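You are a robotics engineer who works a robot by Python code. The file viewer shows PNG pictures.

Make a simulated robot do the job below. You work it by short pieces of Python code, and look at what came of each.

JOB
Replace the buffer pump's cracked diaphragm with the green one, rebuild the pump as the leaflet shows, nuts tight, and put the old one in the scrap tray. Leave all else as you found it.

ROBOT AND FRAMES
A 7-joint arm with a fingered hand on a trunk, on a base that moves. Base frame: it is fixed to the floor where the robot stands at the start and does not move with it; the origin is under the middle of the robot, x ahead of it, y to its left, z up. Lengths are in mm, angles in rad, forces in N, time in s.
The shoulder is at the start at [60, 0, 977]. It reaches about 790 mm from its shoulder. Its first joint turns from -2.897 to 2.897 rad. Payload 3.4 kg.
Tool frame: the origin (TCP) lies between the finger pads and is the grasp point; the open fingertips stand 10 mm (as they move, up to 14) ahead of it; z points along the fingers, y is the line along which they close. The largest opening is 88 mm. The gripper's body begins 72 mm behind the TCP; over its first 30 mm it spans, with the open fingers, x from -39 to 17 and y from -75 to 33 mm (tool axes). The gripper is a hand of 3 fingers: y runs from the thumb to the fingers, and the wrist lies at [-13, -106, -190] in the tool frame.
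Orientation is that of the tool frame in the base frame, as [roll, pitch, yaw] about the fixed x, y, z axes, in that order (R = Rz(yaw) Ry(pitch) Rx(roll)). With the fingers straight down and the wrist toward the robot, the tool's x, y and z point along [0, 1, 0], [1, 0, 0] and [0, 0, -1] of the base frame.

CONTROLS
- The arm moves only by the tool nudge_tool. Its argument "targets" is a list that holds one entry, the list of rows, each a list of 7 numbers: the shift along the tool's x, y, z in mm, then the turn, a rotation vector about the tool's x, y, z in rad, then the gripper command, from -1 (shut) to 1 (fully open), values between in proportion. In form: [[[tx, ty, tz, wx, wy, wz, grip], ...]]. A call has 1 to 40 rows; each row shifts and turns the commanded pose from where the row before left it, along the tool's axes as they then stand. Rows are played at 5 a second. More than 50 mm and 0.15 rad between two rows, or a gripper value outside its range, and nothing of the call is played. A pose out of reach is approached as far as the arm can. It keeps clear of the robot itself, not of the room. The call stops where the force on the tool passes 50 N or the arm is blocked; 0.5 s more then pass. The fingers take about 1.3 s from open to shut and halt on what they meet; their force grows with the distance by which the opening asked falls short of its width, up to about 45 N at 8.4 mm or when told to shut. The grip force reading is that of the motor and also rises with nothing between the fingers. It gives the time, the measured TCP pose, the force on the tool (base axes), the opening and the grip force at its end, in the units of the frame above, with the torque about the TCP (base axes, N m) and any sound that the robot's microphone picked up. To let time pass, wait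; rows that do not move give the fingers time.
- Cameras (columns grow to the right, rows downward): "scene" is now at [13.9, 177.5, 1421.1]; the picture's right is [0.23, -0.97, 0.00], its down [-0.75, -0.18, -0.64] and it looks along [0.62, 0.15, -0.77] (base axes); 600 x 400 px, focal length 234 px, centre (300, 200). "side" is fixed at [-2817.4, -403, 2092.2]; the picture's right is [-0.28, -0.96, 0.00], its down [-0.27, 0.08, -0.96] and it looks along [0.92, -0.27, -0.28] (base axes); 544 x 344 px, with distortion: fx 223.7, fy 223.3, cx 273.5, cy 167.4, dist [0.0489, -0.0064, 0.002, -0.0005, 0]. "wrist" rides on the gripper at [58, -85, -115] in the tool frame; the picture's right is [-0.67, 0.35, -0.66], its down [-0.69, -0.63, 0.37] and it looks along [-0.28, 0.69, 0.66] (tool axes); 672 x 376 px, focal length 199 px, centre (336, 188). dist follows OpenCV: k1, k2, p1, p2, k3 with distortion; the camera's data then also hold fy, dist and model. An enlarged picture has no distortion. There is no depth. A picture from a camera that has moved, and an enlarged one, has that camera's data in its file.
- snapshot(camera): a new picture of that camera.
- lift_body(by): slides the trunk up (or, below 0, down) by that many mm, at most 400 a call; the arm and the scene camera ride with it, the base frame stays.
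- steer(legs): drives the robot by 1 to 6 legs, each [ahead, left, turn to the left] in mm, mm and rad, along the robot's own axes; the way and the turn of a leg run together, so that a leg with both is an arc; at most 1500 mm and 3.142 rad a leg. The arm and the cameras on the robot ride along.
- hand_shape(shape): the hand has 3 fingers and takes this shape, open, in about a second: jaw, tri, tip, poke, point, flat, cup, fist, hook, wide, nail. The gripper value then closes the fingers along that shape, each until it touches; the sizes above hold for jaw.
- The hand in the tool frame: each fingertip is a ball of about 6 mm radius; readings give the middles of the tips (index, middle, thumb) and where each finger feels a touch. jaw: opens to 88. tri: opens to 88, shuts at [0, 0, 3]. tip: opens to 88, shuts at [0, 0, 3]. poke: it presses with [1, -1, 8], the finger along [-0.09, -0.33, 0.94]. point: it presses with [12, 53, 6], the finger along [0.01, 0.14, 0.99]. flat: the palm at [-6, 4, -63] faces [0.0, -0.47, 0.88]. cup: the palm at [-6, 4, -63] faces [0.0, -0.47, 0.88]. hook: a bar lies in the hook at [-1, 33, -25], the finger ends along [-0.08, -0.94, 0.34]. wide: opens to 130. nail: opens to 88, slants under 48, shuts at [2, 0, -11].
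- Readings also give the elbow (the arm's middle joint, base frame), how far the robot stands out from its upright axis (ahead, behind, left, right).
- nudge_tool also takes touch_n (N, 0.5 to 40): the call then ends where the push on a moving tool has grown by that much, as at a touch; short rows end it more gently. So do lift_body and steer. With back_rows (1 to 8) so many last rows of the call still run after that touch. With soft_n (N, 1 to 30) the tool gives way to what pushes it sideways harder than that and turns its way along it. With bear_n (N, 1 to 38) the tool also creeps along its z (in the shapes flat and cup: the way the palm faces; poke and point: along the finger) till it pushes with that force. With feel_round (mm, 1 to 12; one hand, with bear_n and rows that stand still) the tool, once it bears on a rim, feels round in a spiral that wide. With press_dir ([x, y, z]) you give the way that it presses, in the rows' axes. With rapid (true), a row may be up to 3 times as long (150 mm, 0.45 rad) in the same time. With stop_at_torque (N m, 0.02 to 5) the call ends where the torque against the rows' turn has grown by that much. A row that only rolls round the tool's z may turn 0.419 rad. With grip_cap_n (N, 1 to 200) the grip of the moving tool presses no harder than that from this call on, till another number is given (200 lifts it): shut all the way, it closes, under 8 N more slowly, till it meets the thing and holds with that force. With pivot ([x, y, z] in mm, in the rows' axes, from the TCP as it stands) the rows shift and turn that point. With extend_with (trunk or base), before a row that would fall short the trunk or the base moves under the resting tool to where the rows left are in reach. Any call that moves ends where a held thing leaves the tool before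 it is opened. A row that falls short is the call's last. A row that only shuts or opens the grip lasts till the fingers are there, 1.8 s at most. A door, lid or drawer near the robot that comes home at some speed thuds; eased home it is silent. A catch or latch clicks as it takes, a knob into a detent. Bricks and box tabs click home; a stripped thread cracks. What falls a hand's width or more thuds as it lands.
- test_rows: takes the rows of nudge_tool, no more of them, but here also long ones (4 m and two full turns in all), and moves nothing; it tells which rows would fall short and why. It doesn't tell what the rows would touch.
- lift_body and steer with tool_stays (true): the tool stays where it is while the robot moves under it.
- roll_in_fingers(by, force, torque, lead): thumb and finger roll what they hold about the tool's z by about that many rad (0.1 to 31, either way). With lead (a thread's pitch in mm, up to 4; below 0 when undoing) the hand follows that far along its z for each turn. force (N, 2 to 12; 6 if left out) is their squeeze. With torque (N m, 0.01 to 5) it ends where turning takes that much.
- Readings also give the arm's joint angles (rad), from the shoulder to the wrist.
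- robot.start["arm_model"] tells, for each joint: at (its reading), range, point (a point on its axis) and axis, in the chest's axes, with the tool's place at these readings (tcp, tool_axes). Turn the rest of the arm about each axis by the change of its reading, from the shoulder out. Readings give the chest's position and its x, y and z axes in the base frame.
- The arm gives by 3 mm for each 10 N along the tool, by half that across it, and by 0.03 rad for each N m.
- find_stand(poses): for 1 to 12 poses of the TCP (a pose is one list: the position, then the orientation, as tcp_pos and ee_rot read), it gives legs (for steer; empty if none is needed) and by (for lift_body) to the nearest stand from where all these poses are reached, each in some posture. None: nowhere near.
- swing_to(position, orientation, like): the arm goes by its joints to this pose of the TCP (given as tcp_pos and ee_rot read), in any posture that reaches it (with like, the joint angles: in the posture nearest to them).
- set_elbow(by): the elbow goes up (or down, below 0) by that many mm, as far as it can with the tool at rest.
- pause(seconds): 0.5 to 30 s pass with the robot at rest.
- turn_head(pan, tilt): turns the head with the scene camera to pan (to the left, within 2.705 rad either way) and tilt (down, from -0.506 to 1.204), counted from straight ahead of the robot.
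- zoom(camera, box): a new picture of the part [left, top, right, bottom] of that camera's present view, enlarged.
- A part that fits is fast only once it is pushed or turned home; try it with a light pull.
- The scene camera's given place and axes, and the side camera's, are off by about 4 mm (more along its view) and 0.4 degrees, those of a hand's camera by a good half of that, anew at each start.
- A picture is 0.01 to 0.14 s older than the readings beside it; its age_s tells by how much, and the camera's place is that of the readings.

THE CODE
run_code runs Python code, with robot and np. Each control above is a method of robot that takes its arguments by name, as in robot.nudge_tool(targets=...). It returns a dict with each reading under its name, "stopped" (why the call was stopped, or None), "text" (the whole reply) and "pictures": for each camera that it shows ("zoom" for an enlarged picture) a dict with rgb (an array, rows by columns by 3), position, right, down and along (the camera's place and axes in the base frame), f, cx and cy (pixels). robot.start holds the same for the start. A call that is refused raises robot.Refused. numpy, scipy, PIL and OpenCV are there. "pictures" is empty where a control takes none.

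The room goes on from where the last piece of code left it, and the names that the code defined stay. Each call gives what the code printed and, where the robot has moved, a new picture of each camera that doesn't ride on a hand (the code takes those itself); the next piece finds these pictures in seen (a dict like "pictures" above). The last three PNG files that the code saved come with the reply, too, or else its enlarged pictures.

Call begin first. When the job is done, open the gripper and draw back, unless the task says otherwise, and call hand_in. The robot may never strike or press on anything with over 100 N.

Request:
begin()

```text
The code runs in /workdir/runs/start0.
t: 0.0
tcp_pos: [146.5, 350.0, 1106.9]
ee_rot: [3.141, 0.001, 1.571]
wrist_force: [-0.1, 0.7, 0.5]
torque: [0.0, -0.01, 0.02]
grip_width: 87.7
finger_force: 0.0
shape: jaw
fingertips: [[4.8, 48.9, 2.3], [-8.5, 50.2, 2.5], [-0.5, -50.9, 0.9]]
joint angles: [-0.831, -0.017, 0.787, 1.497, -0.637, 1.667, 1.555]
elbow: [53.6, 30.0, 1237.0]
trunk travel left (down, up): [-450.0, 140.0]
robot x, y, heading: [2.7, 0.4, 0.002]
stands out: [245.0, 245.0, 428.0, 236.0]
chest position: [-1.3, 0.0, 976.3]
chest axes: [[1.0, 0.0, 0.0009], [0.0, 1.0, -0.001], [-0.0009, 0.001, 1.0]]
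head pan, tilt: [0.236, 0.881]
at 0 s; pictures: scene, side
```

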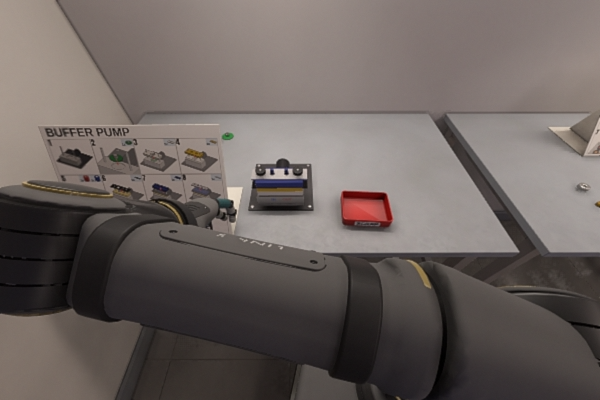

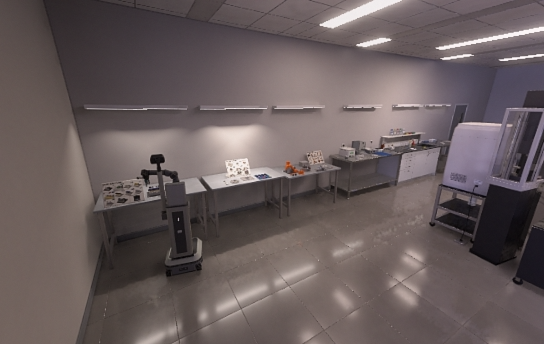

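```python
from PIL import Image
import cv2, json
print(robot.start.keys())
print(robot.start['arm_model'])
def sv(p,name):
    Image.fromarray(np.asarray(p['rgb']).astype('uint8')).save(name)
r=robot.zoom(camera='scene',box=[30,115,240,255]); print(r['text']); sv(r['pictures']['zoom'],'a.png')
r=robot.zoom(camera='scene',box=[220,135,340,215]); sv(r['pictures']['zoom'],'b.png')
r=robot.snapshot(camera='wrist'); sv(r['pictures']['wrist'],'c.png')
print({k:v for k,v in r['pictures']['wrist'].items() if k!='rgb'})
```

```text
dict_keys(['stopped', 'text', 't', 'tcp_pos', 'ee_rot', 'wrist_force', 'torque', 'grip_width', 'finger_force', 'shape', 'fingertips', 'joint angles', 'elbow', 'trunk travel left (down, up)', 'robot x, y, heading', 'stands out', 'chest position', 'chest axes', 'head pan, tilt', 'pictures', 'arm_model'])
{'at': [-0.83008, -0.01833, 0.78627, 1.49784, -0.63635, 1.66749, 1.55561], 'range': [[-2.86234, 2.86234], [-1.46608, 2.05949], [-2.56563, 2.56563], [0.03491, 2.56563], [-2.86234, 2.86234], [-2.00713, 2.00713], [-3.00197, 3.00197]], 'point': [[60.7, -0.8, -153.2], [60.9, -1.0, 0.3], [60.0, -2.1, 78.4], [56.3, 29.4, 261.1], [51.5, 125.4, 303.9], [41.7, 335.6, 322.2], [83.8, 335.6, 266.3]], 'axis': [[-0.0009, 0.001, -1.0], [-0.738, 0.6748, 0.0014], [-0.0114, -0.0145, 0.9998], [-0.9989, -0.0455, -0.0121], [-0.0463, 0.9952, 0.0868], [-0.7986, 0.0153, -0.6017], [0.6018, 0.0007, -0.7987]], 'slides': [False, False, False, False, False, False, False], 'tcp': [147.6, 348.4, 132.4], 'tool_axes': [[-0.0003, 1.0, 0.0006], [1.0, 0.0003, 0.0], [0.0, 0.0006, -1.0]]}
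2.86 times; it has an f, cx and cy of its own
{'position': array([  60. ,  408.6, 1223.4]), 'right': array([ 0.3488, -0.6686,  0.6566]), 'down': array([-0.6296, -0.6861, -0.3642]), 'along': array([ 0.6942, -0.2864, -0.6604]), 'f': 199.0, 'cx': 336.0, 'cy': 188.0, 'age_s': 0.019}
at 0 s; pictures: a.png, b.png, c.png
```

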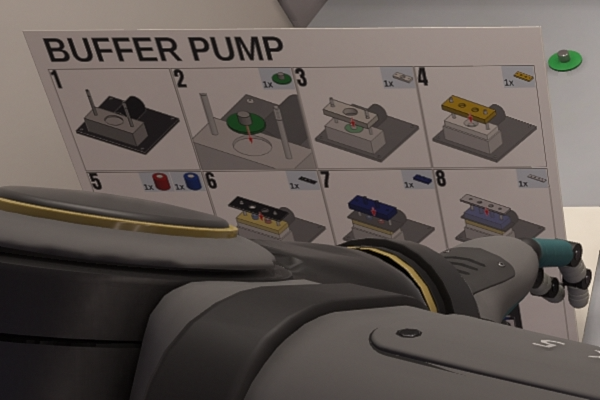

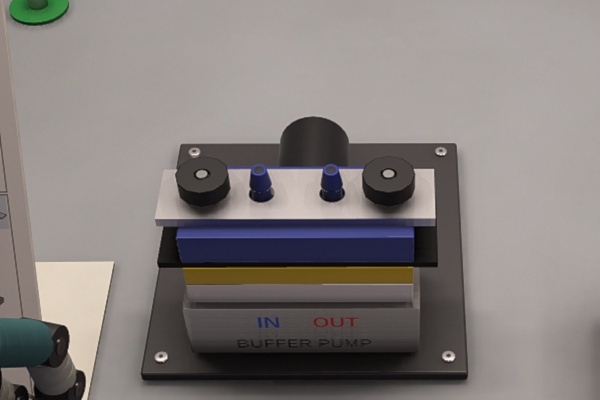

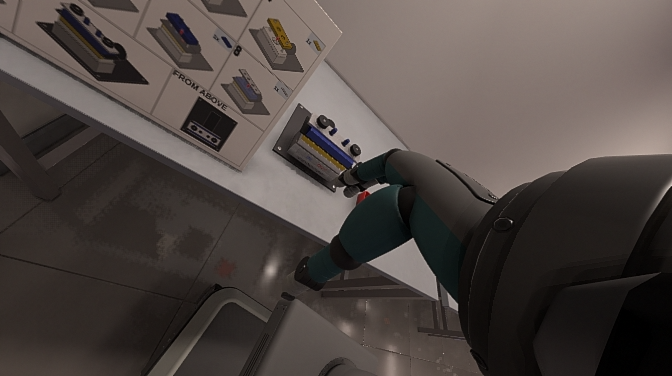

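```python
from scipy.spatial.transform import Rotation as Rot
np.set_printoptions(precision=2,suppress=True)
S={'r':robot.start,'g':1.0}
def upd(r):
    if 'tcp_pos' in r: S['r']=r
    return r
def pose():
    r=S['r']; return np.array(r['tcp_pos'],float), Rot.from_euler('xyz',r['ee_rot']).as_matrix()
def brief(r=None):
    r=r or S['r']
    print('t',r['t'],'stop',r['stopped'],'pos',r['tcp_pos'],'rot',r['ee_rot'],'F',r['wrist_force'],'T',r['torque'],'w',r['grip_width'],'ff',r['finger_force'])
R0=np.array([[0,1,0],[1,0,0],[0,0,-1.]]).T
def Rz(a): return Rot.from_euler('z',a).as_matrix()
def Rd(yaw=0): return Rz(yaw)@R0
def mkrows(p,R=None,g=None,step=40,astep=0.12,frm=None,n=None):
    p0,Rc=frm if frm is not None else pose()
    if R is None: R=Rc
    if g is None: g=S['g']
    p=np.array(p,float)
    rv=Rot.from_matrix(Rc.T@R).as_rotvec()
    if n is None: n=int(max(1,np.ceil(np.linalg.norm(p-p0)/step),np.ceil(np.linalg.norm(rv)/astep)))
    rows=[];Rk=Rc.copy()
    for i in range(n):
        d=Rk.T@((p-p0)/n)
        rows.append([*map(float,d),*map(float,rv/n),float(g)])
        Rk=Rk@Rot.from_rotvec(rv/n).as_matrix()
    return rows
def go(p,R=None,g=None,step=40,astep=0.12,quiet=False,**kw):
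    rows=mkrows(p,R,g,step,astep)
    if g is not None: S['g']=g
    for i in range(0,len(rows),40):
        r=upd(robot.nudge_tool(targets=[rows[i:i+40]],**kw))
        if r['stopped']: break
    if not quiet: brief(r)
    return r
def test(p,R=None):
    r=robot.test_rows(targets=[mkrows(p,R,step=100,astep=0.3)]); print(r['text'])
test([150,0,1107])
test([200,-150,1107])
print(robot.start['pictures']['scene'].keys())
```

```text
every row is in reach
fingertips at the last pose, as now bent (base frame): [[199.0, 5.0, 1107.0], [200.0, -9.0, 1106.0], [100.0, 0.0, 1107.0]]
every row is in reach
fingertips at the last pose, as now bent (base frame): [[249.0, -145.0, 1106.0], [250.0, -159.0, 1105.0], [150.0, -150.0, 1107.0]]
dict_keys(['position', 'right', 'down', 'along', 'f', 'cx', 'cy', 'age_s', 'rgb'])
at 0 s; pictures: scene, side
```

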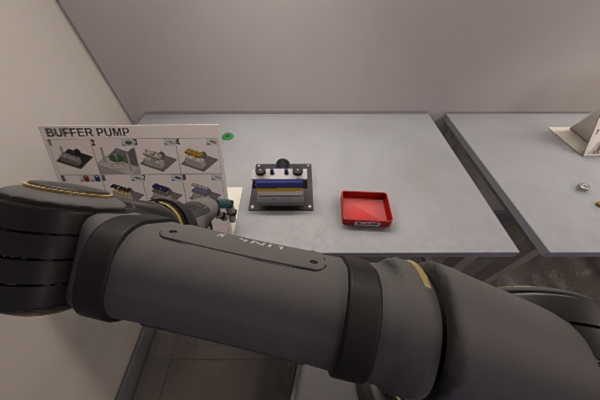

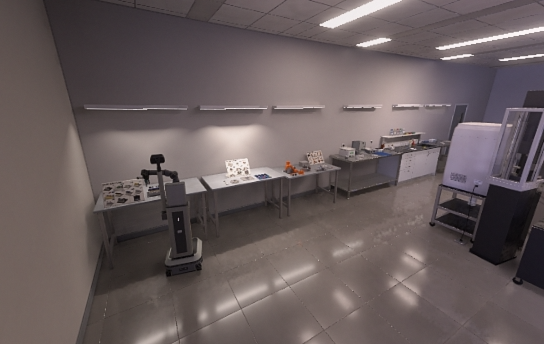

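```python
r=go([200,150,1107],R0); r=go([250,-100,1107],R0); print(r['text'])
r=robot.zoom(camera='scene',box=[30,115,250,262]); sv(r['pictures']['zoom'],'a.png')
```

```text
t 2.5 stop None pos [200.4, 151.7, 1110.7] rot [3.139, 0.001, 1.571] F [0.5, 0.1, -0.1] T [0.02, 0.0, -0.02] w 87.8 ff 0.0
t 4.5 stop None pos [250.0, -101.8, 1104.5] rot [3.141, -0.002, 1.571] F [0.7, -0.9, 0.0] T [0.01, 0.0, 0.0] w 87.8 ff 0.1
t: 4.5
tcp_pos: [250.0, -101.8, 1104.5]
ee_rot: [3.141, -0.002, 1.571]
wrist_force: [0.7, -0.9, 0.0]
torque: [0.01, 0.0, 0.0]
grip_width: 87.8
finger_force: 0.1
shape: jaw
fingertips: [[4.8, 48.9, 2.3], [-8.5, 50.2, 2.5], [-0.5, -50.9, 0.9]]
joint angles: [-0.881, -1.241, -0.454, 2.094, -0.766, 1.576, 0.323]
elbow: [-79.4, -193.2, 1088.7]
joints allow a turn about the tool's z of: [0.175, -1.745]
trunk travel left (down, up): [-450.0, 140.0]
robot x, y, heading: [2.7, 0.4, 0.002]
stands out: [315.0, 245.0, 252.0, 266.0]
chest position: [-1.1, 0.2, 977.2]
chest axes: [[1.0, 0.0, 0.001], [0.0, 1.0, -0.0001], [-0.001, 0.0001, 1.0]]
head pan, tilt: [0.236, 0.881]
at 5 s; pictures: scene, side, a.png
```

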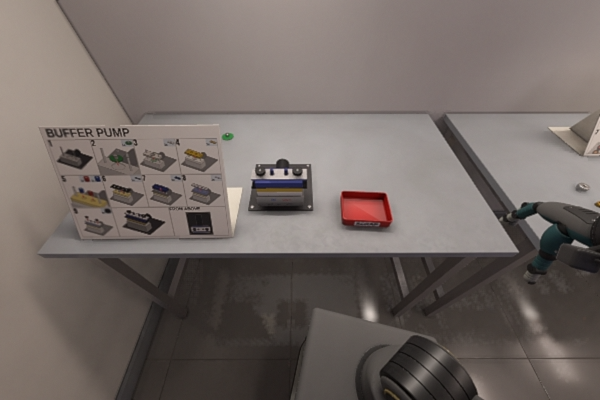

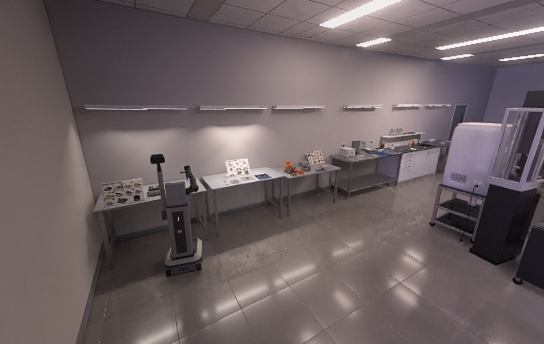

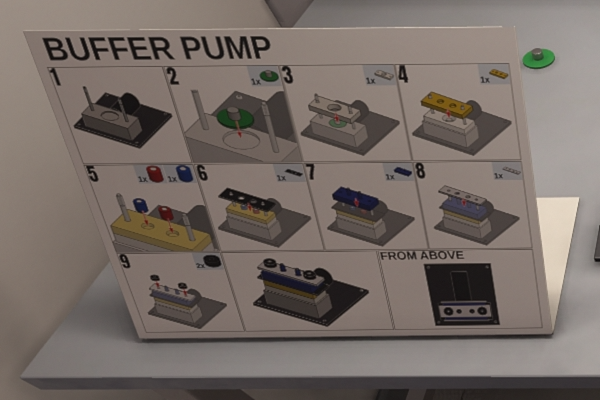

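```python
def zm(box,name,cam='scene',up=1):
    r=robot.zoom(camera=cam,box=list(map(float,box))); p=r['pictures']['zoom']
    im=Image.fromarray(np.asarray(p['rgb']).astype('uint8'))
    if up!=1: im=im.resize((int(im.width*up),int(im.height*up)),Image.LANCZOS)
    im.save(name); return p
zm([42,135,142,202],'a.png',up=2)
zm([130,135,230,202],'b.png',up=2)
zm([55,170,155,240],'c.png',up=2)
```

```text
at 5 s; pictures: a.png, b.png, c.png
```

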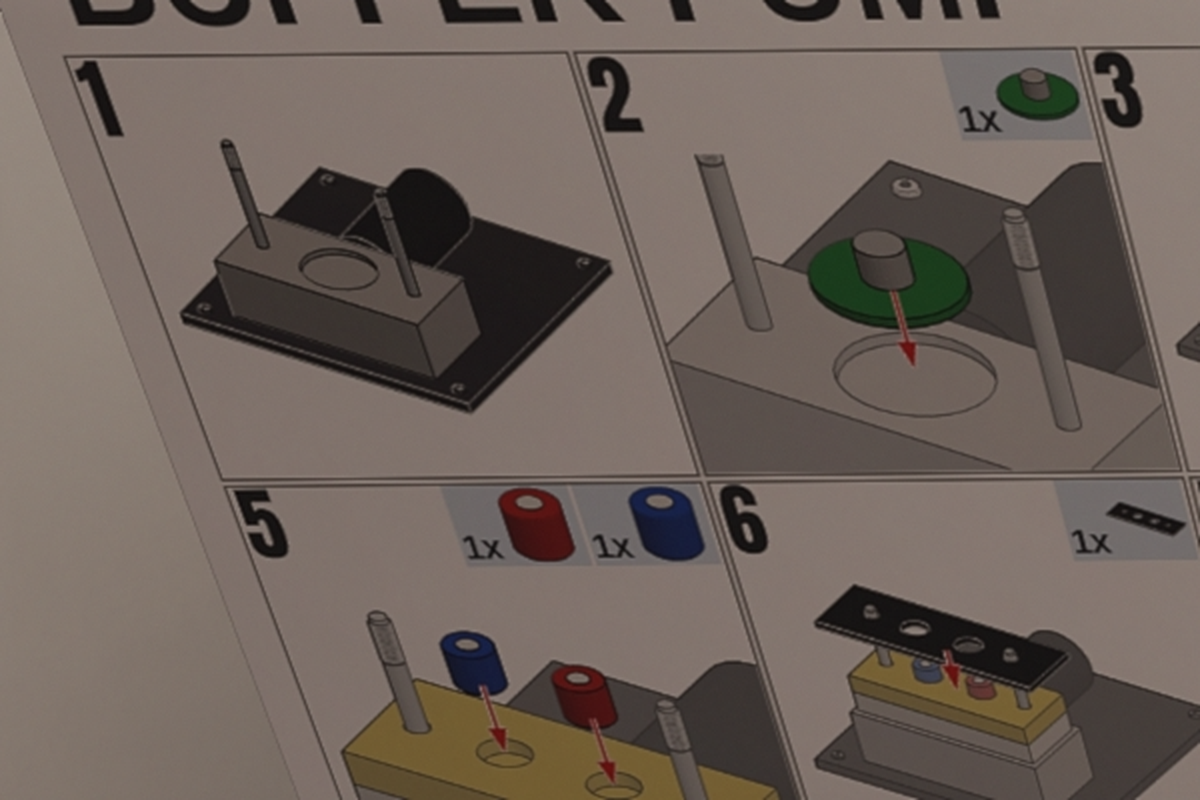

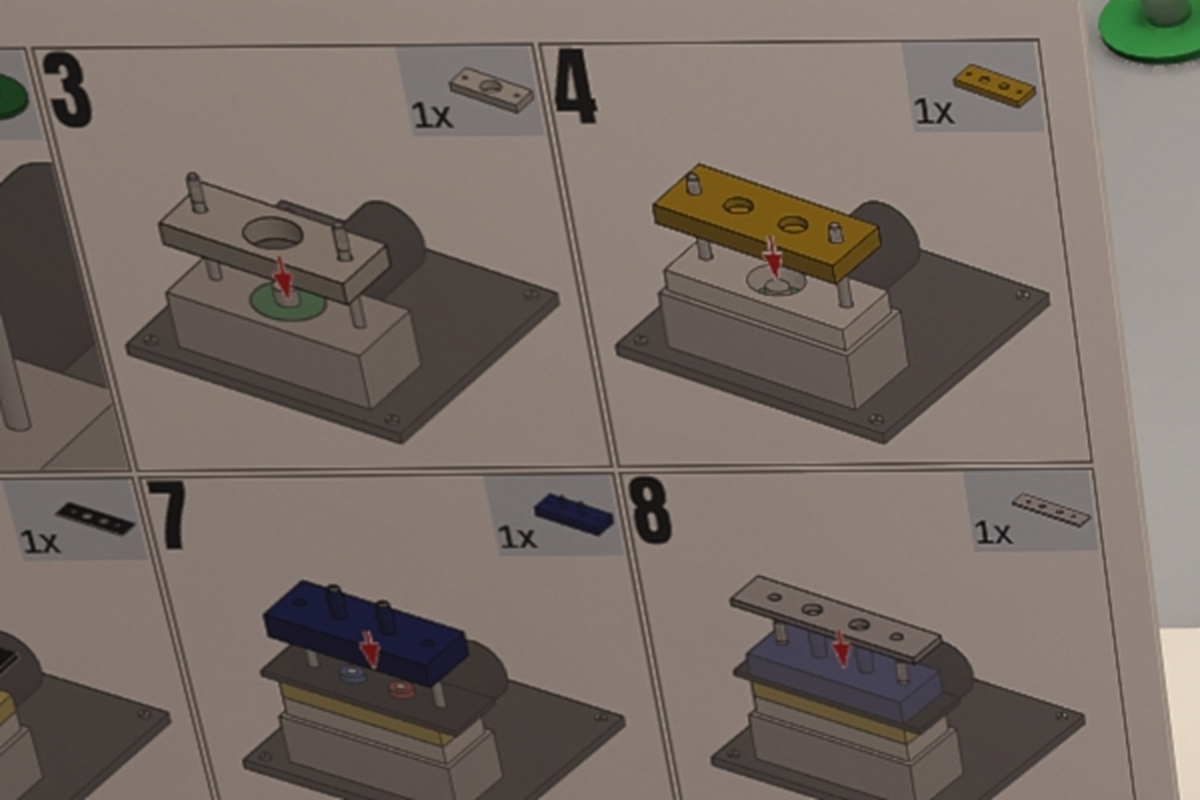

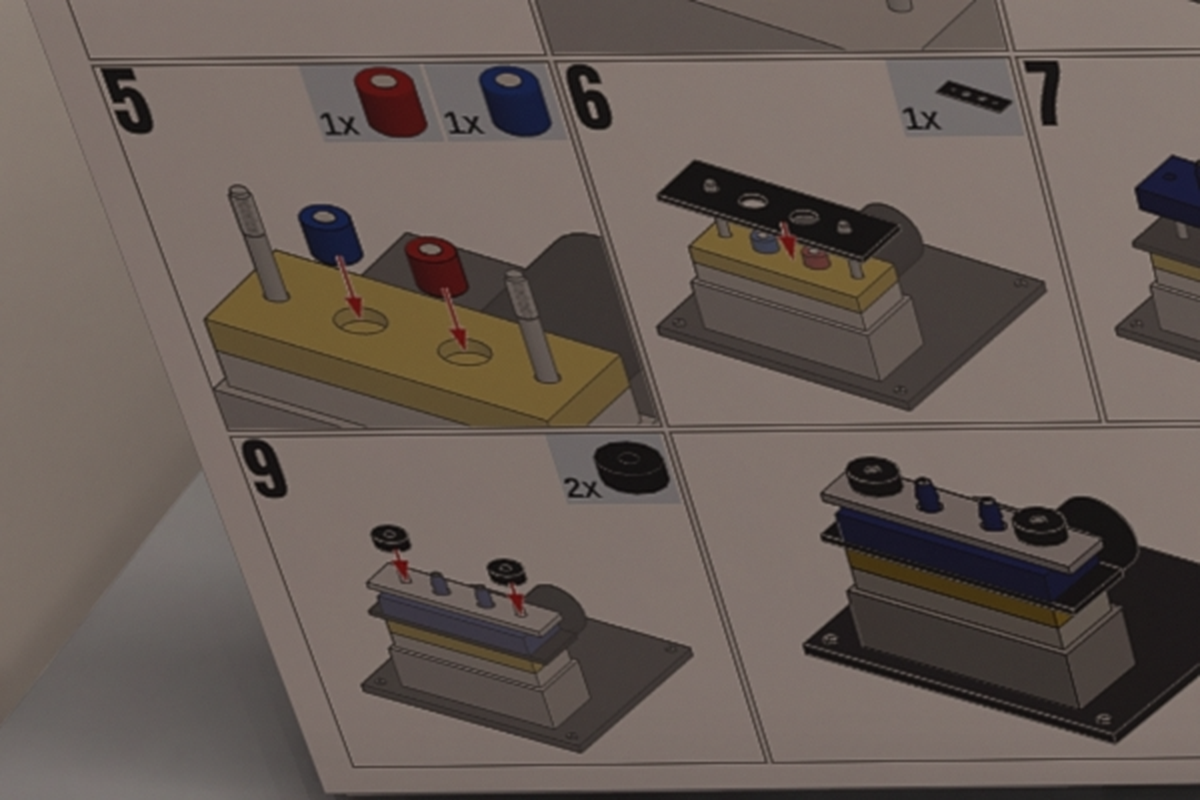

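```python
zm([135,172,235,239],'a.png',up=2)
P1=zm([232,150,332,217],'b.png',up=2)
P2=zm([180,105,280,172],'c.png',up=2)
print({k:v for k,v in P1.items() if k!='rgb'})
```

```text
{'position': array([  13.7,  176.2, 1422.2]), 'right': array([ 0.23, -0.97,  0.  ]), 'down': array([-0.75, -0.18, -0.64]), 'along': array([ 0.62,  0.15, -0.77]), 'f': 1395.3, 'cx': 407.5, 'cy': 298.5, 'age_s': 0.03}
at 5 s; pictures: a.png, b.png, c.png
```

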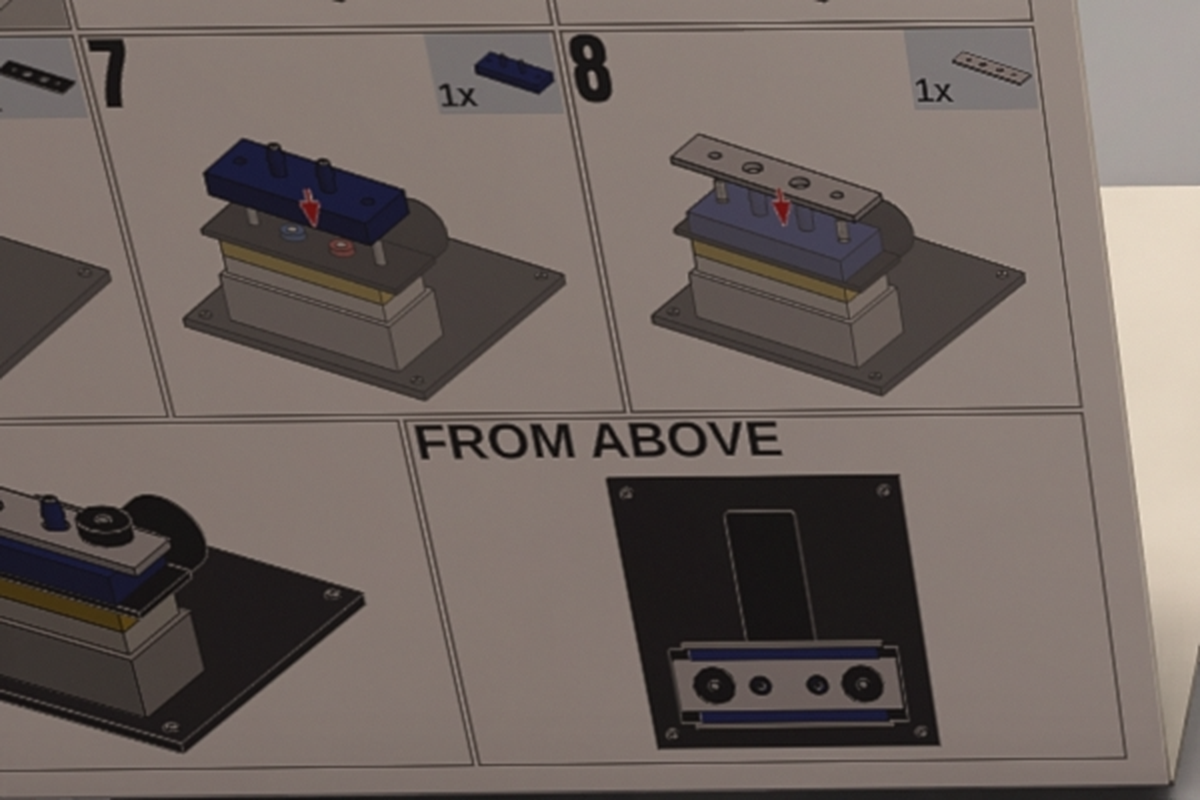

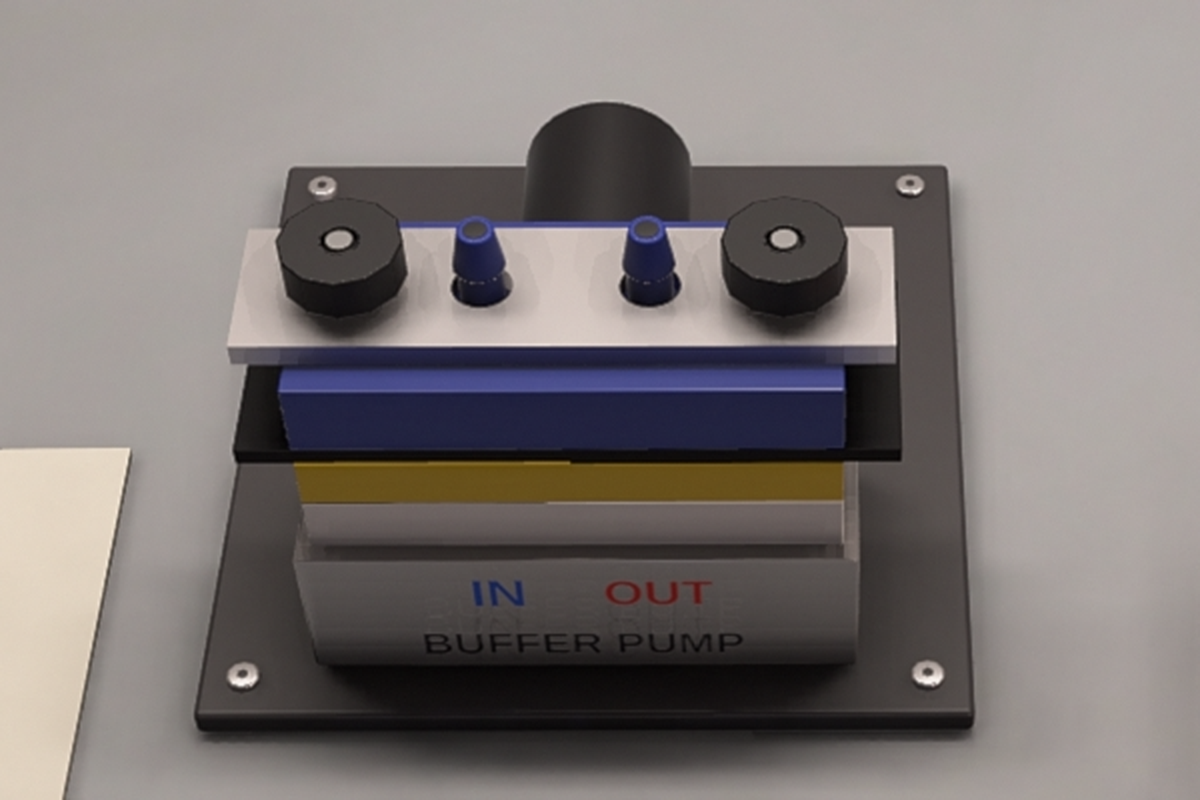

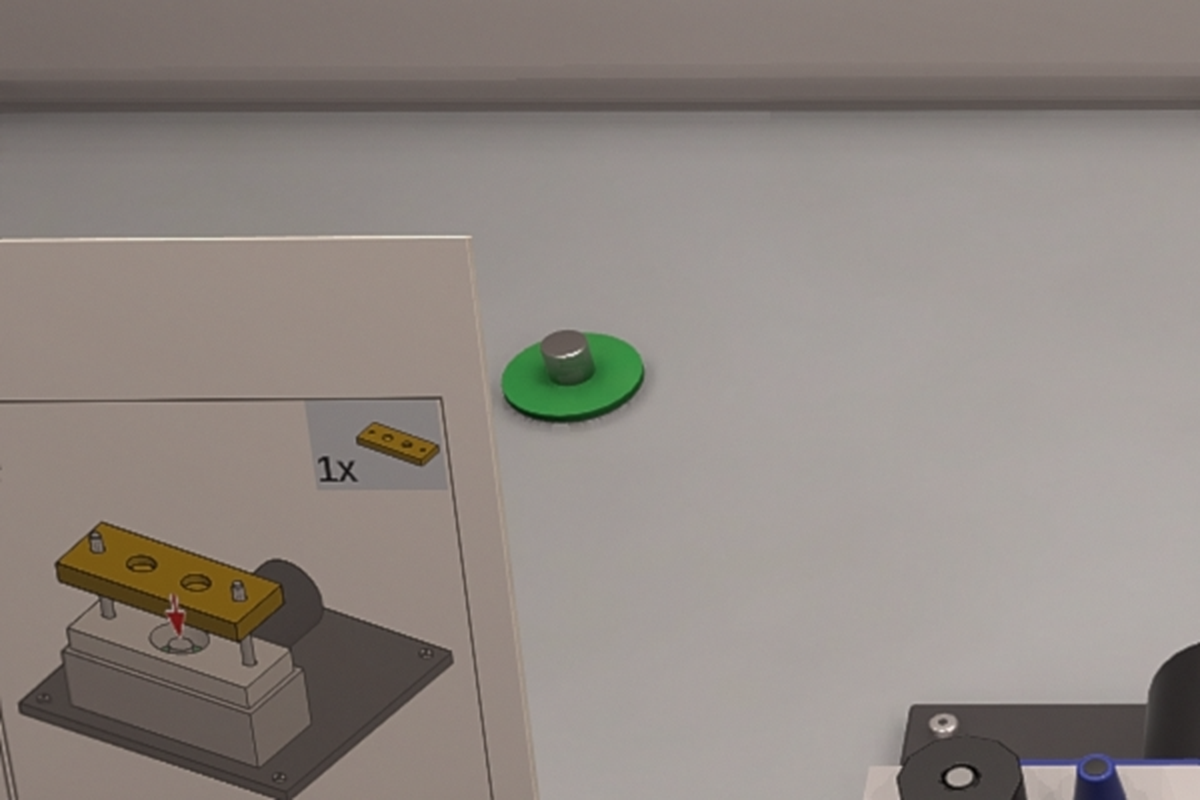

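```python
def camd(p): return {k:(np.array(v,float) if k in('position','right','down','along') else v) for k,v in p.items()}
def ray(c,uv):
    d=np.array(c['along'])+(uv[0]-c['cx'])/c['f']*np.array(c['right'])+(uv[1]-c['cy'])/c['f']*np.array(c['down'])
    return np.array(c['position'],float),d/np.linalg.norm(d)
def onz(c,uv,z):
    o,d=ray(c,uv); return o+d*(z-o[2])/d[2]
def proj(c,P):
    v=np.array(P,float)-np.array(c['position']); z=v@np.array(c['along'])
    return np.stack([c['cx']+c['f']*(v@np.array(c['right']))/z, c['cy']+c['f']*(v@np.array(c['down']))/z],-1)
def tri(obs):
    A=np.zeros((3,3));b=np.zeros(3)
    for c,uv in obs:
        o,d=ray(c,uv);M=np.eye(3)-np.outer(d,d);A+=M;b+=M@o
    P=np.linalg.solve(A,b)
    return P,[float(np.linalg.norm(np.cross(P-ray(c,uv)[0],ray(c,uv)[1]))) for c,uv in obs]
W0={'position': np.array([  60. ,  408.6, 1223.4]), 'right': np.array([ 0.3488, -0.6686,  0.6566]), 'down': np.array([-0.6296, -0.6861, -0.3642]), 'along': np.array([ 0.6942, -0.2864, -0.6604]), 'f': 199.0, 'cx': 336.0, 'cy': 188.0}
print(tri([(P1,(339/2,239/2)),(W0,(323,120))]))
print(tri([(P1,(784/2,238/2)),(W0,(356,149))]))
print(tri([(P1,(242/2,675/2)),(W0,(279,148))]))
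sc=seen['scene']
for z in (750,800,850):
    print(z,[onz(sc,uv,z) for uv in [(38,255),(519,253),(429,112),(228,137),(366,210),(235,237),(243,188),(76,240)]])
```

```text
(array([470.36, 404.74, 955.41]), [0.05705695047348536, 0.05705695047342261])
(array([490.55, 298.32, 959.9 ]), [0.5966675964660882, 0.5966675964662688])
(array([420.65, 430.39, 836.51]), [0.7392727952487512, 0.7392727952488493])
750 [array([ 144.72, 1048.53,  750.  ]), array([ 504.14, -413.72,  750.  ]), array([1316.13, -228.17,  750.  ]), array([852.28, 732.85, 750.  ]), array([563.02,  63.75, 750.  ]), array([348.7 , 477.09, 750.  ]), array([559.53, 535.63, 750.  ]), array([216.59, 977.25, 750.  ])]
800 [array([134.97, 983.64, 800.  ]), array([ 467.66, -369.84,  800.  ]), array([1219.25, -198.1 ,  800.  ]), array([789.91, 691.45, 800.  ]), array([522.16,  72.11, 800.  ]), array([323.79, 454.71, 800.  ]), array([518.93, 508.89, 800.  ]), array([201.5 , 917.66, 800.  ])]
850 [array([125.23, 918.76, 850.  ]), array([ 431.18, -325.96,  850.  ]), array([1122.37, -168.02,  850.  ]), array([727.53, 650.04, 850.  ]), array([481.3 ,  80.48, 850.  ]), array([298.87, 432.33, 850.  ]), array([478.33, 482.16, 850.  ]), array([186.41, 858.08, 850.  ])]
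at 5 s; pictures: none, as the robot has not moved
```

```python
zm([85,145,235,285],'a.png',cam='side',up=2)
zm([100,230,520,400],'b.png',up=2)
A=0.238
def T2B(u,v,z): return np.array([u*np.cos(A)-v*np.sin(A),u*np.sin(A)+v*np.cos(A),z])
def B2T(p): return np.array([p[0]*np.cos(A)+p[1]*np.sin(A),-p[0]*np.sin(A)+p[1]*np.cos(A),p[2]])
def eul(R): return list(map(float,Rot.from_matrix(R).as_euler('xyz')))
for nm,uv in dict(el=(38,255),er=(519,253),back=(429,112),green=(228,137),tray=(366,210),lf=(235,237),lb=(243,188),ll=(76,240)).items(): print(nm,B2T(onz(sc,uv,828)))
g=onz(sc,(228,137),828)
print(robot.find_stand(poses=[[*map(float,g+[0,0,10]),*eul(Rd(A))]])['text'])
print(robot.find_stand(poses=[[*map(float,g+[0,0,10]),*eul(Rd(A+0.4))],[480,351,960,*eul(Rd(A))]])['text'])
```

```text
el [349.2  890.07 828.  ]
er [ 353.23 -440.97  828.  ]
back [1089.43 -450.8   828.  ]
green [891.24 471.43 828.  ]
tray [503.31 -43.08 828.  ]
lf [405.35 356.67 828.  ]
lb [598.65 363.01 828.  ]
ll [396.09 813.86 828.  ]
legs: [[225.0, 375.0, 0.0]]
by: -100.0
legs: [[225.0, 375.0, 0.0]]
by: -100.0
at 5 s; pictures: scene, side, a.png, b.png
```

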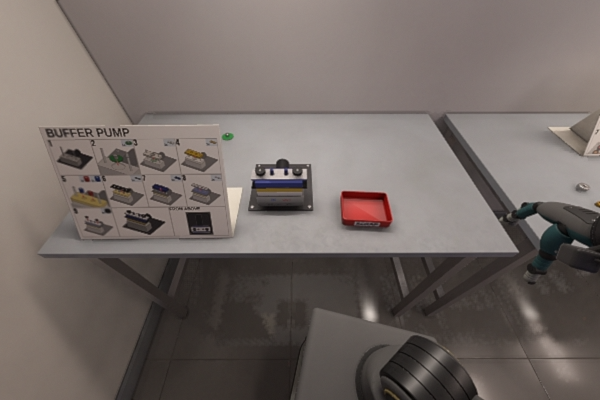

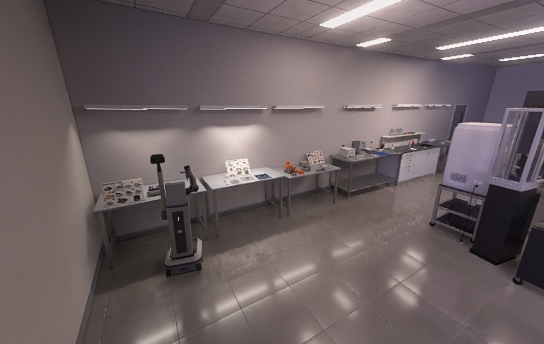

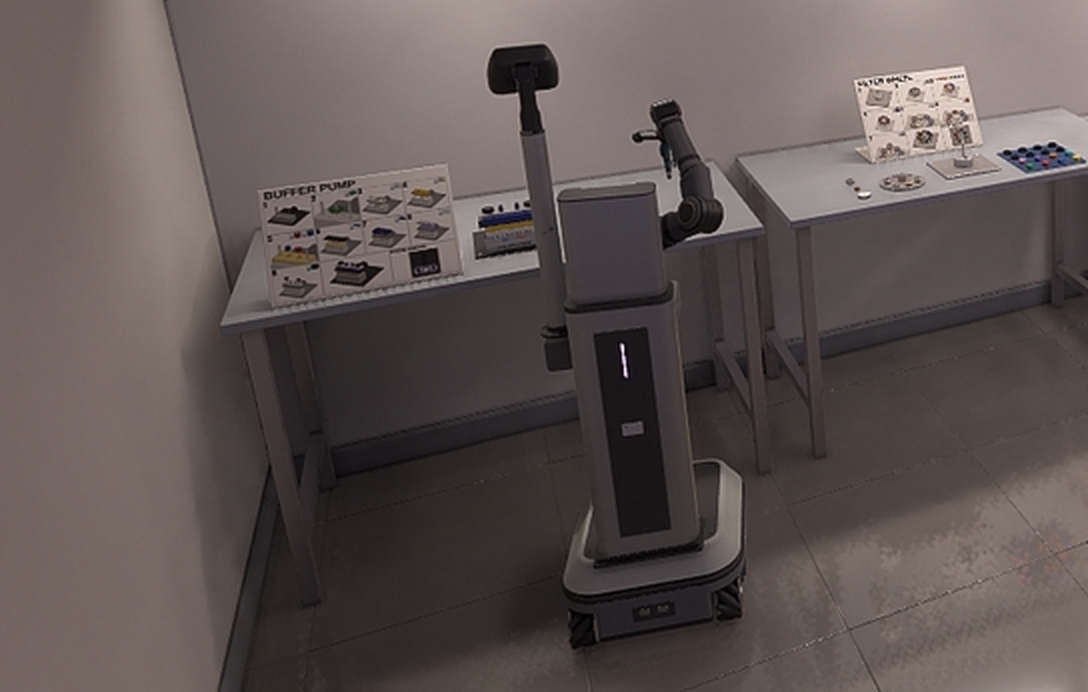

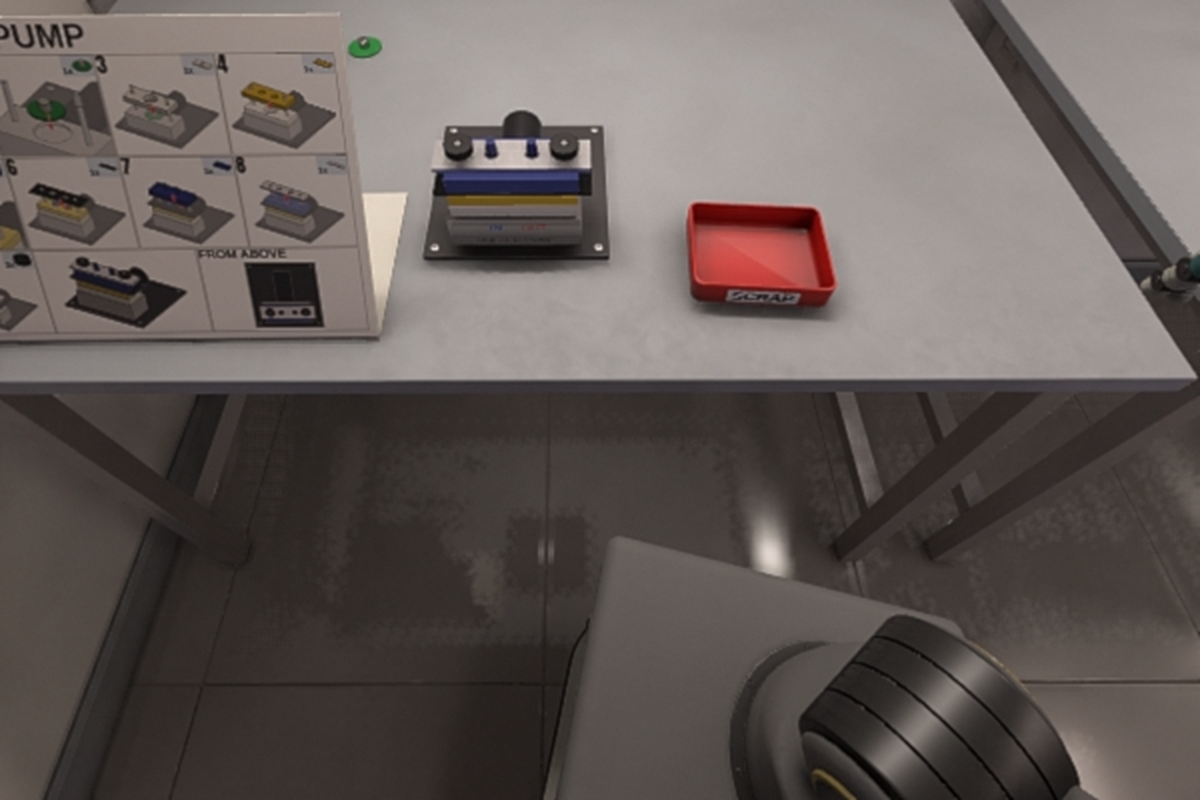

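```python
def snap(name,cam='wrist',up=1):
    p=robot.snapshot(camera=cam)['pictures'][cam]
    im=Image.fromarray(np.asarray(p['rgb']).astype('uint8'))
    if up!=1: im=im.resize((int(im.width*up),int(im.height*up)),Image.LANCZOS)
    im.save(name); return p
go([230,150,1107],R0); r=go([170,340,1050],Rd(-0.35)); print(r['text'])
W1=snap('a.png',up=2)
```

```text
t 6.6 stop None pos [228.4, 149.4, 1104.0] rot [3.139, 0.005, 1.571] F [0.1, -0.3, -0.7] T [0.04, 0.03, -0.05] w 87.8 ff 0.1
t 8.6 stop None pos [171.3, 340.4, 1055.0] rot [-3.132, -0.001, 1.222] F [0.4, 0.4, -0.3] T [-0.01, -0.03, 0.01] w 87.8 ff 0.1
t: 8.6
tcp_pos: [171.3, 340.4, 1055.0]
ee_rot: [-3.132, -0.001, 1.222]
wrist_force: [0.4, 0.4, -0.3]
torque: [-0.01, -0.03, 0.01]
grip_width: 87.8
finger_force: 0.1
shape: jaw
fingertips: [[4.8, 48.9, 2.3], [-8.5, 50.2, 2.5], [-0.5, -50.9, 0.9]]
joint angles: [-0.801, 0.086, 0.791, 1.581, -0.658, 1.73, 1.916]
elbow: [75.5, 52.1, 1235.4]
joints allow a turn about the tool's z of: [0.349, -3.665]
trunk travel left (down, up): [-450.0, 140.0]
robot x, y, heading: [2.7, 0.4, 0.002]
stands out: [245.0, 245.0, 450.0, 236.0]
chest position: [-0.3, 1.1, 977.2]
chest axes: [[1.0, 0.0, 0.0008], [0.0, 1.0, -0.001], [-0.0008, 0.001, 1.0]]
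head pan, tilt: [0.236, 0.881]
at 9 s; pictures: scene, side, a.png
```

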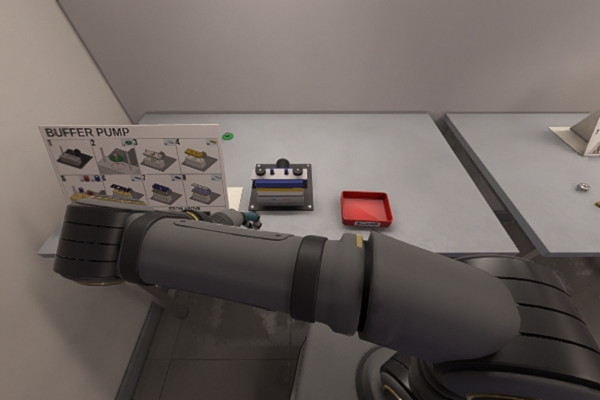

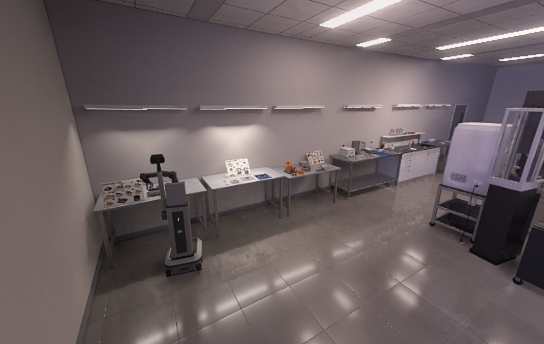

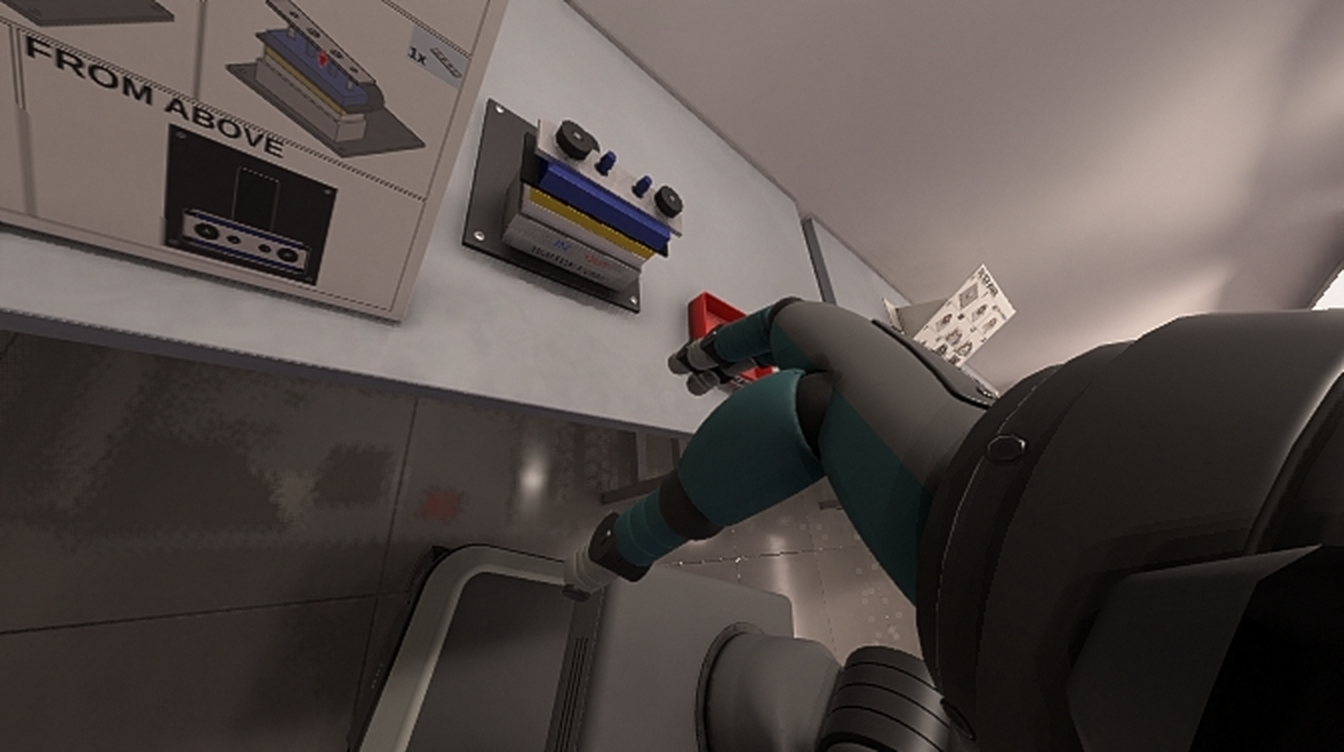

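```python
s0=sc
print('plat R',tri([(s0,(100+962*0.35,230+625*0.35)),(W1,(790/2,596/2))]))
zz=tri([(s0,(100+962*0.35,230+625*0.35)),(W1,(790/2,596/2))])[0][2]
print('plat L',onz(s0,(100+615*0.35,230+537*0.35),zz))
pl=onz(W1,(585/2,700/2),zz); print('left top edge',pl, onz(W1,(595/2,650/2),zz))
o,d=ray(W1,(548/2,730/2)); print('left bottom edge',o+d*(pl[1]-o[1])/d[1])
for nm,a,b in [('studL',(339,239),(577,135)),('studR',(784,238),(672,200)),('scrFL',(242,675),(479,236)),('scrFR',(927,673),(634,301)),('scrBL',(322,186),(499,109))]:
    P,e=tri([(P1,np.array(a)/2),(W1,np.array(b)/2)]); print(nm,B2T(P),e)
P,e=tri([(s0,(235,237)),(W1,(402/2,322/2))]);print('leaflet foot',B2T(P),e)
# top right corner of the leaflet: plane v=const
o,d=ray(s0,(219,124.5)); o=B2T(o);d=B2T(d); print('leaflet top',o+d*(B2T(P)[1]-o[1])/d[1])
```

```text
plat R (array([ 83.42, -33.9 , 872.68]), [88.09170138664037, 88.09170138664034])
plat L [-12.7  142.64 872.68]
left top edge [ 73.53 238.7  872.68] [101.62 237.64 872.68]
left bottom edge [ 50.74 238.7  830.49]
studL [544.28 280.71 963.83] [0.6102084518109301, 0.6102084518109216]
studR [541.11 174.1  965.17] [0.8284247698495747, 0.8284247698495227]
scrFL [506.1  317.73 842.19] [0.5272015941332673, 0.5272015941331787]
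scrFR [501.74 137.67 847.1 ] [1.270659496336502, 1.2706594963364781]
scrBL [697.41 318.32 842.56] [0.8446202463699711, 0.8446202463700339]
leaflet foot [407.75 359.17 819.51] [2.2475479190552177, 2.2475479190553234]
leaflet top [ 545.97  359.17 1108.42]
at 9 s; pictures: none, as the robot has not moved
```

```python
P,e=tri([(s0,(100+962*0.35,120+625*0.35)),(W1,(790/2,596/2))]);print(P,e); zz=P[2]
print('plat L',onz(s0,(100+615*0.35,120+537*0.35),zz))
pl=onz(W1,(585/2,700/2),zz); print('left top edge',pl, onz(W1,(595/2,650/2),zz))
o,d=ray(W1,(548/2,730/2)); print('left bottom edge',o+d*(pl[1]-o[1])/d[1])
zm([230,250,430,376],'a.png',cam='wrist',up=2)
```

```text
[ 181.83 -110.72  796.65] [0.7549232782077453, 0.754923278207746]
plat L [182.48 177.22 796.65]
left top edge [ 63.4  191.28 796.65] [ 98.68 189.95 796.65]
left bottom edge [ 34.77 191.28 743.66]
at 9 s; pictures: a.png
```

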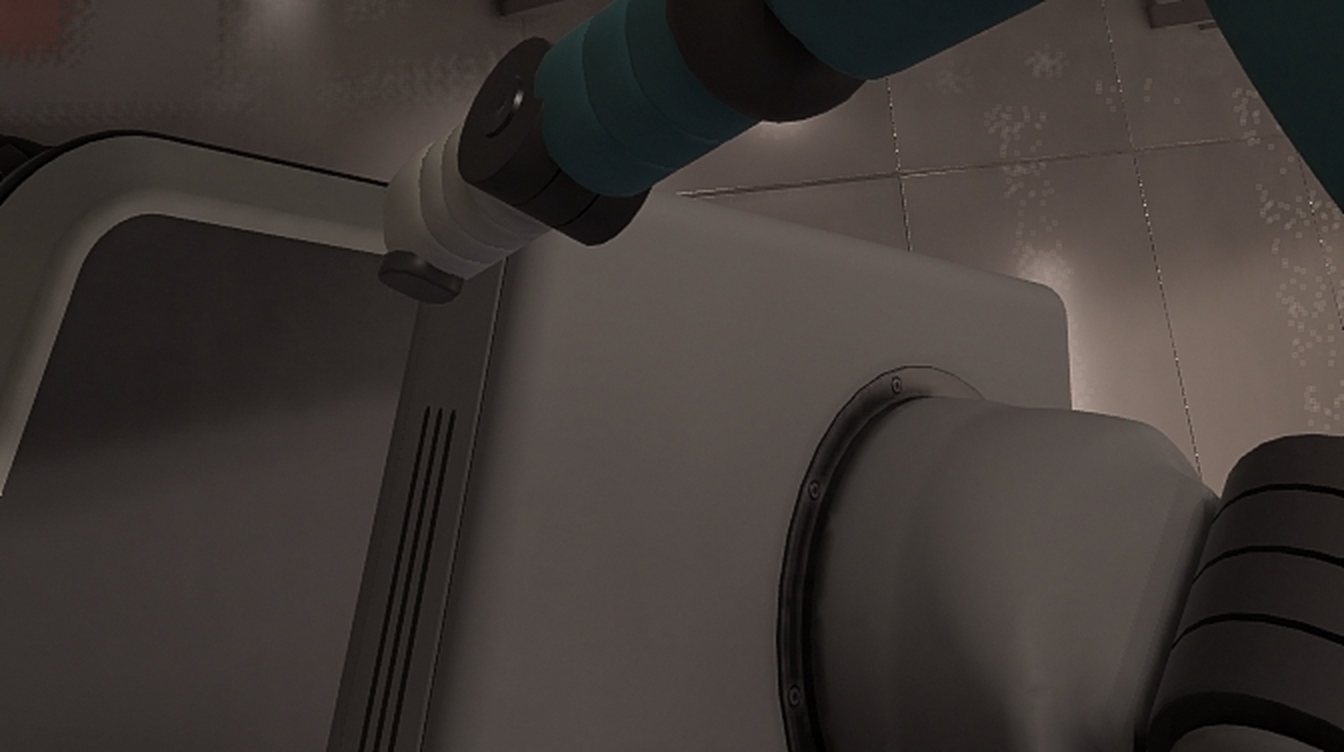

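```python
AM=robot.start['arm_model']
q0=np.array(AM['at']);PT=np.array(AM['point']);AX=np.array(AM['axis']);AX/=np.linalg.norm(AX,axis=1)[:,None];RG=np.array(AM['range'])
TA=np.array(AM['tool_axes']).T
def chest(r=None):
    r=r or S['r']; return np.array(r['chest position']),np.array(r['chest axes']).T
def fk(q,ch=None):
    cp,cR=ch or chest()
    R=np.eye(3);t=np.zeros(3);pts=[]
    for i in range(7):
        pts.append(R@PT[i]+t)
        Ri=Rot.from_rotvec(AX[i]*(q[i]-q0[i])).as_matrix()
        t=t+R@(PT[i]-Ri@PT[i]);R=R@Ri
    p=R@np.array(AM['tcp'])+t
    return cp+cR@p,cR@R@TA,[cp+cR@x for x in pts]
p,R,pts=fk(S['r']['joint angles']);print(p,pose()[0],Rot.from_matrix(R.T@pose()[1]).as_rotvec())
from scipy.optimize import least_squares
def ik(p,R,qi,ch=None,w=0.5):
    def f(q):
        a,b,_=fk(q,ch); return np.r_[a-p,200*Rot.from_matrix(b.T@R).as_rotvec(),w*(q-qi)]
    s=least_squares(f,np.clip(qi,RG[:,0]+.06,RG[:,1]-.06),bounds=(RG[:,0]+.05,RG[:,1]-.05))
    return s.x,np.linalg.norm(s.fun[:6])
CR=np.array([[-0.67,0.35,-0.66],[-0.69,-0.63,0.37],[-0.28,0.69,0.66]]).T
p_,R_=pose()
CR=R_.T@np.array([W1['right'],W1['down'],W1['along']]).T; CP=R_.T@(np.array(W1['position'])-p_);print(CR.T,CP)
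r=upd(robot.lift_body(by=140)); brief()
qi=np.array(S['r']['joint angles'])
for tilt in (0,0.3,0.6):
  for yaw in (-0.35,-0.7,-1.0,-1.3):
    Rt=Rot.from_rotvec([-tilt,0,0]).as_matrix()@Rd(yaw)
    cpos=np.array([120,420,880.]); pt=cpos-Rt@CP
    q,e=ik(pt,Rt,qi)
    c=dict(position=cpos,right=(Rt@CR)[:,0],down=(Rt@CR)[:,1],along=(Rt@CR)[:,2],f=199,cx=336,cy=188)
    print(tilt,yaw,pt,round(e,1),q,proj(c,[[180,180,860],[0,180,860],[0,0,780]]).ravel())
```

```text
[ 172.59  339.02 1056.42] [ 171.3  340.4 1055. ] [0. 0. 0.]
[[-0.67  0.35 -0.66]
 [-0.69 -0.63  0.37]
 [-0.29  0.7   0.66]] [  58.7   -84.33 -113.74]
t 10.8 stop None pos [170.4, 341.2, 1192.9] rot [-3.132, -0.001, 1.222] F [0.8, -0.4, 0.5] T [0.0, 0.04, 0.01] w 87.8 ff 0.0
0 -0.35 [179.09 335.95 766.26] 0.0 [-1.14  1.01  0.41  1.88 -1.29  1.04  2.87] [539.58 259.51 787.13 797.39 558.05 483.69]
0 -0.7 [146.68 320.78 766.26] 0.0 [-1.32  1.01  0.28  1.79 -0.88  1.05  2.95] [493.27 167.96 613.37 409.71 508.11 316.98]
0 -1.0 [116.17 317.33 766.26] 0.0 [-1.52  1.02  0.09  1.7  -0.46  1.06  2.95] [457.22 102.04 551.29 278.17 476.19 232.02]
0 -1.3 [ 86.   323.04 766.26] 0.0 [-1.68  1.07 -0.1   1.59 -0.06  1.13  2.95] [417.79  34.87 508.7  193.12 446.21 166.79]
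0.3 -0.35 [179.09 306.09 796.18] 0.0 [-1.16  1.01  0.41  1.79 -1.06  1.28  2.54] [445.85 264.34 516.99 615.46 427.21 440.75]
0.3 -0.7 [146.68 291.6  800.66] 0.0 [-1.25  1.05  0.39  1.7  -0.81  1.4   2.76] [418.66 191.6  485.46 391.37 420.54 321.47]
0.3 -1.0 [116.17 288.3  801.68] 0.0 [-1.3   1.1   0.36  1.58 -0.61  1.48  2.95] [390.97 138.76 462.04 290.57 406.91 252.74]
0.3 -1.3 [ 86.   293.76 799.99] 0.0 [-1.6   1.13 -0.    1.45 -0.13  1.49  2.95] [356.15  87.75 438.32 219.87 387.83 198.43]
0.6 -0.35 [179.09 286.41 833.59] 0.0 [-1.19  1.04  0.42  1.66 -0.94  1.56  2.29] [375.78 263.05 379.97 552.16 332.97 420.65]
0.6 -0.7 [146.68 273.89 842.15] 0.0 [-1.27  1.1   0.38  1.56 -0.74  1.71  2.57] [358.34 206.25 398.52 393.08 348.87 332.03]
0.6 -1.0 [116.17 271.04 844.1 ] 0.0 [-1.33  1.17  0.35  1.45 -0.54  1.82  2.82] [335.73 164.56 396.35 309.78 348.08 276.01]
0.6 -1.3 [ 86.   275.76 840.87] 0.0 [-1.53  1.22  0.1   1.31 -0.2   1.86  2.95] [304.46 125.98 385.52 248.5  338.39 230.63]
at 11 s; pictures: scene, side
```

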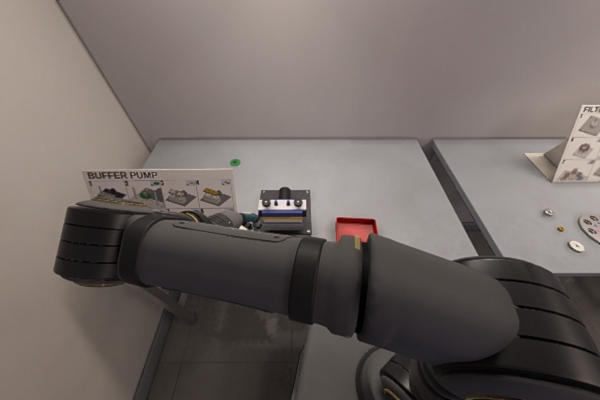

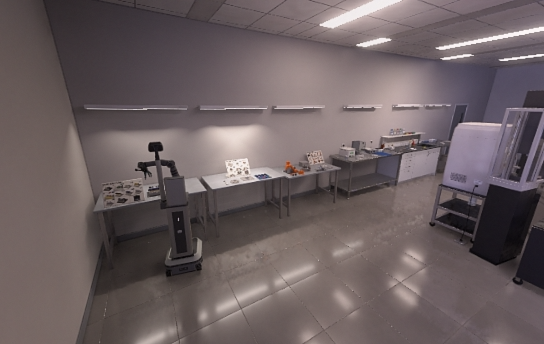

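```python
Rt=Rot.from_rotvec([-0.6,0,0]).as_matrix()@Rd(-0.7)
test([140,320,1050],Rt)
go([140,330,1050],Rt); r=go([130,320,850],Rt); print(r['joint angles'],r['chest position'])
W2=snap('a.png',up=2)
```

```text
every row is in reach
fingertips at the last pose, as now bent (base frame): [[181.0, 294.0, 1066.0], [173.0, 284.0, 1072.0], [102.0, 344.0, 1033.0]]
t 12.6 stop None pos [139.7, 327.5, 1050.9] rot [2.723, 0.449, 0.769] F [0.0, -0.8, -0.2] T [0.02, 0.02, -0.04] w 87.8 ff 0.1
t 14.4 stop None pos [131.4, 322.7, 849.9] rot [2.721, 0.446, 0.777] F [-0.3, -0.6, -0.3] T [0.01, 0.0, 0.01] w 87.8 ff 0.2
[-1.758, 1.169, -0.225, 1.295, -0.295, 1.691, 2.21] [-1.3, 1.4, 1116.7]
at 14 s; pictures: scene, side, a.png
```

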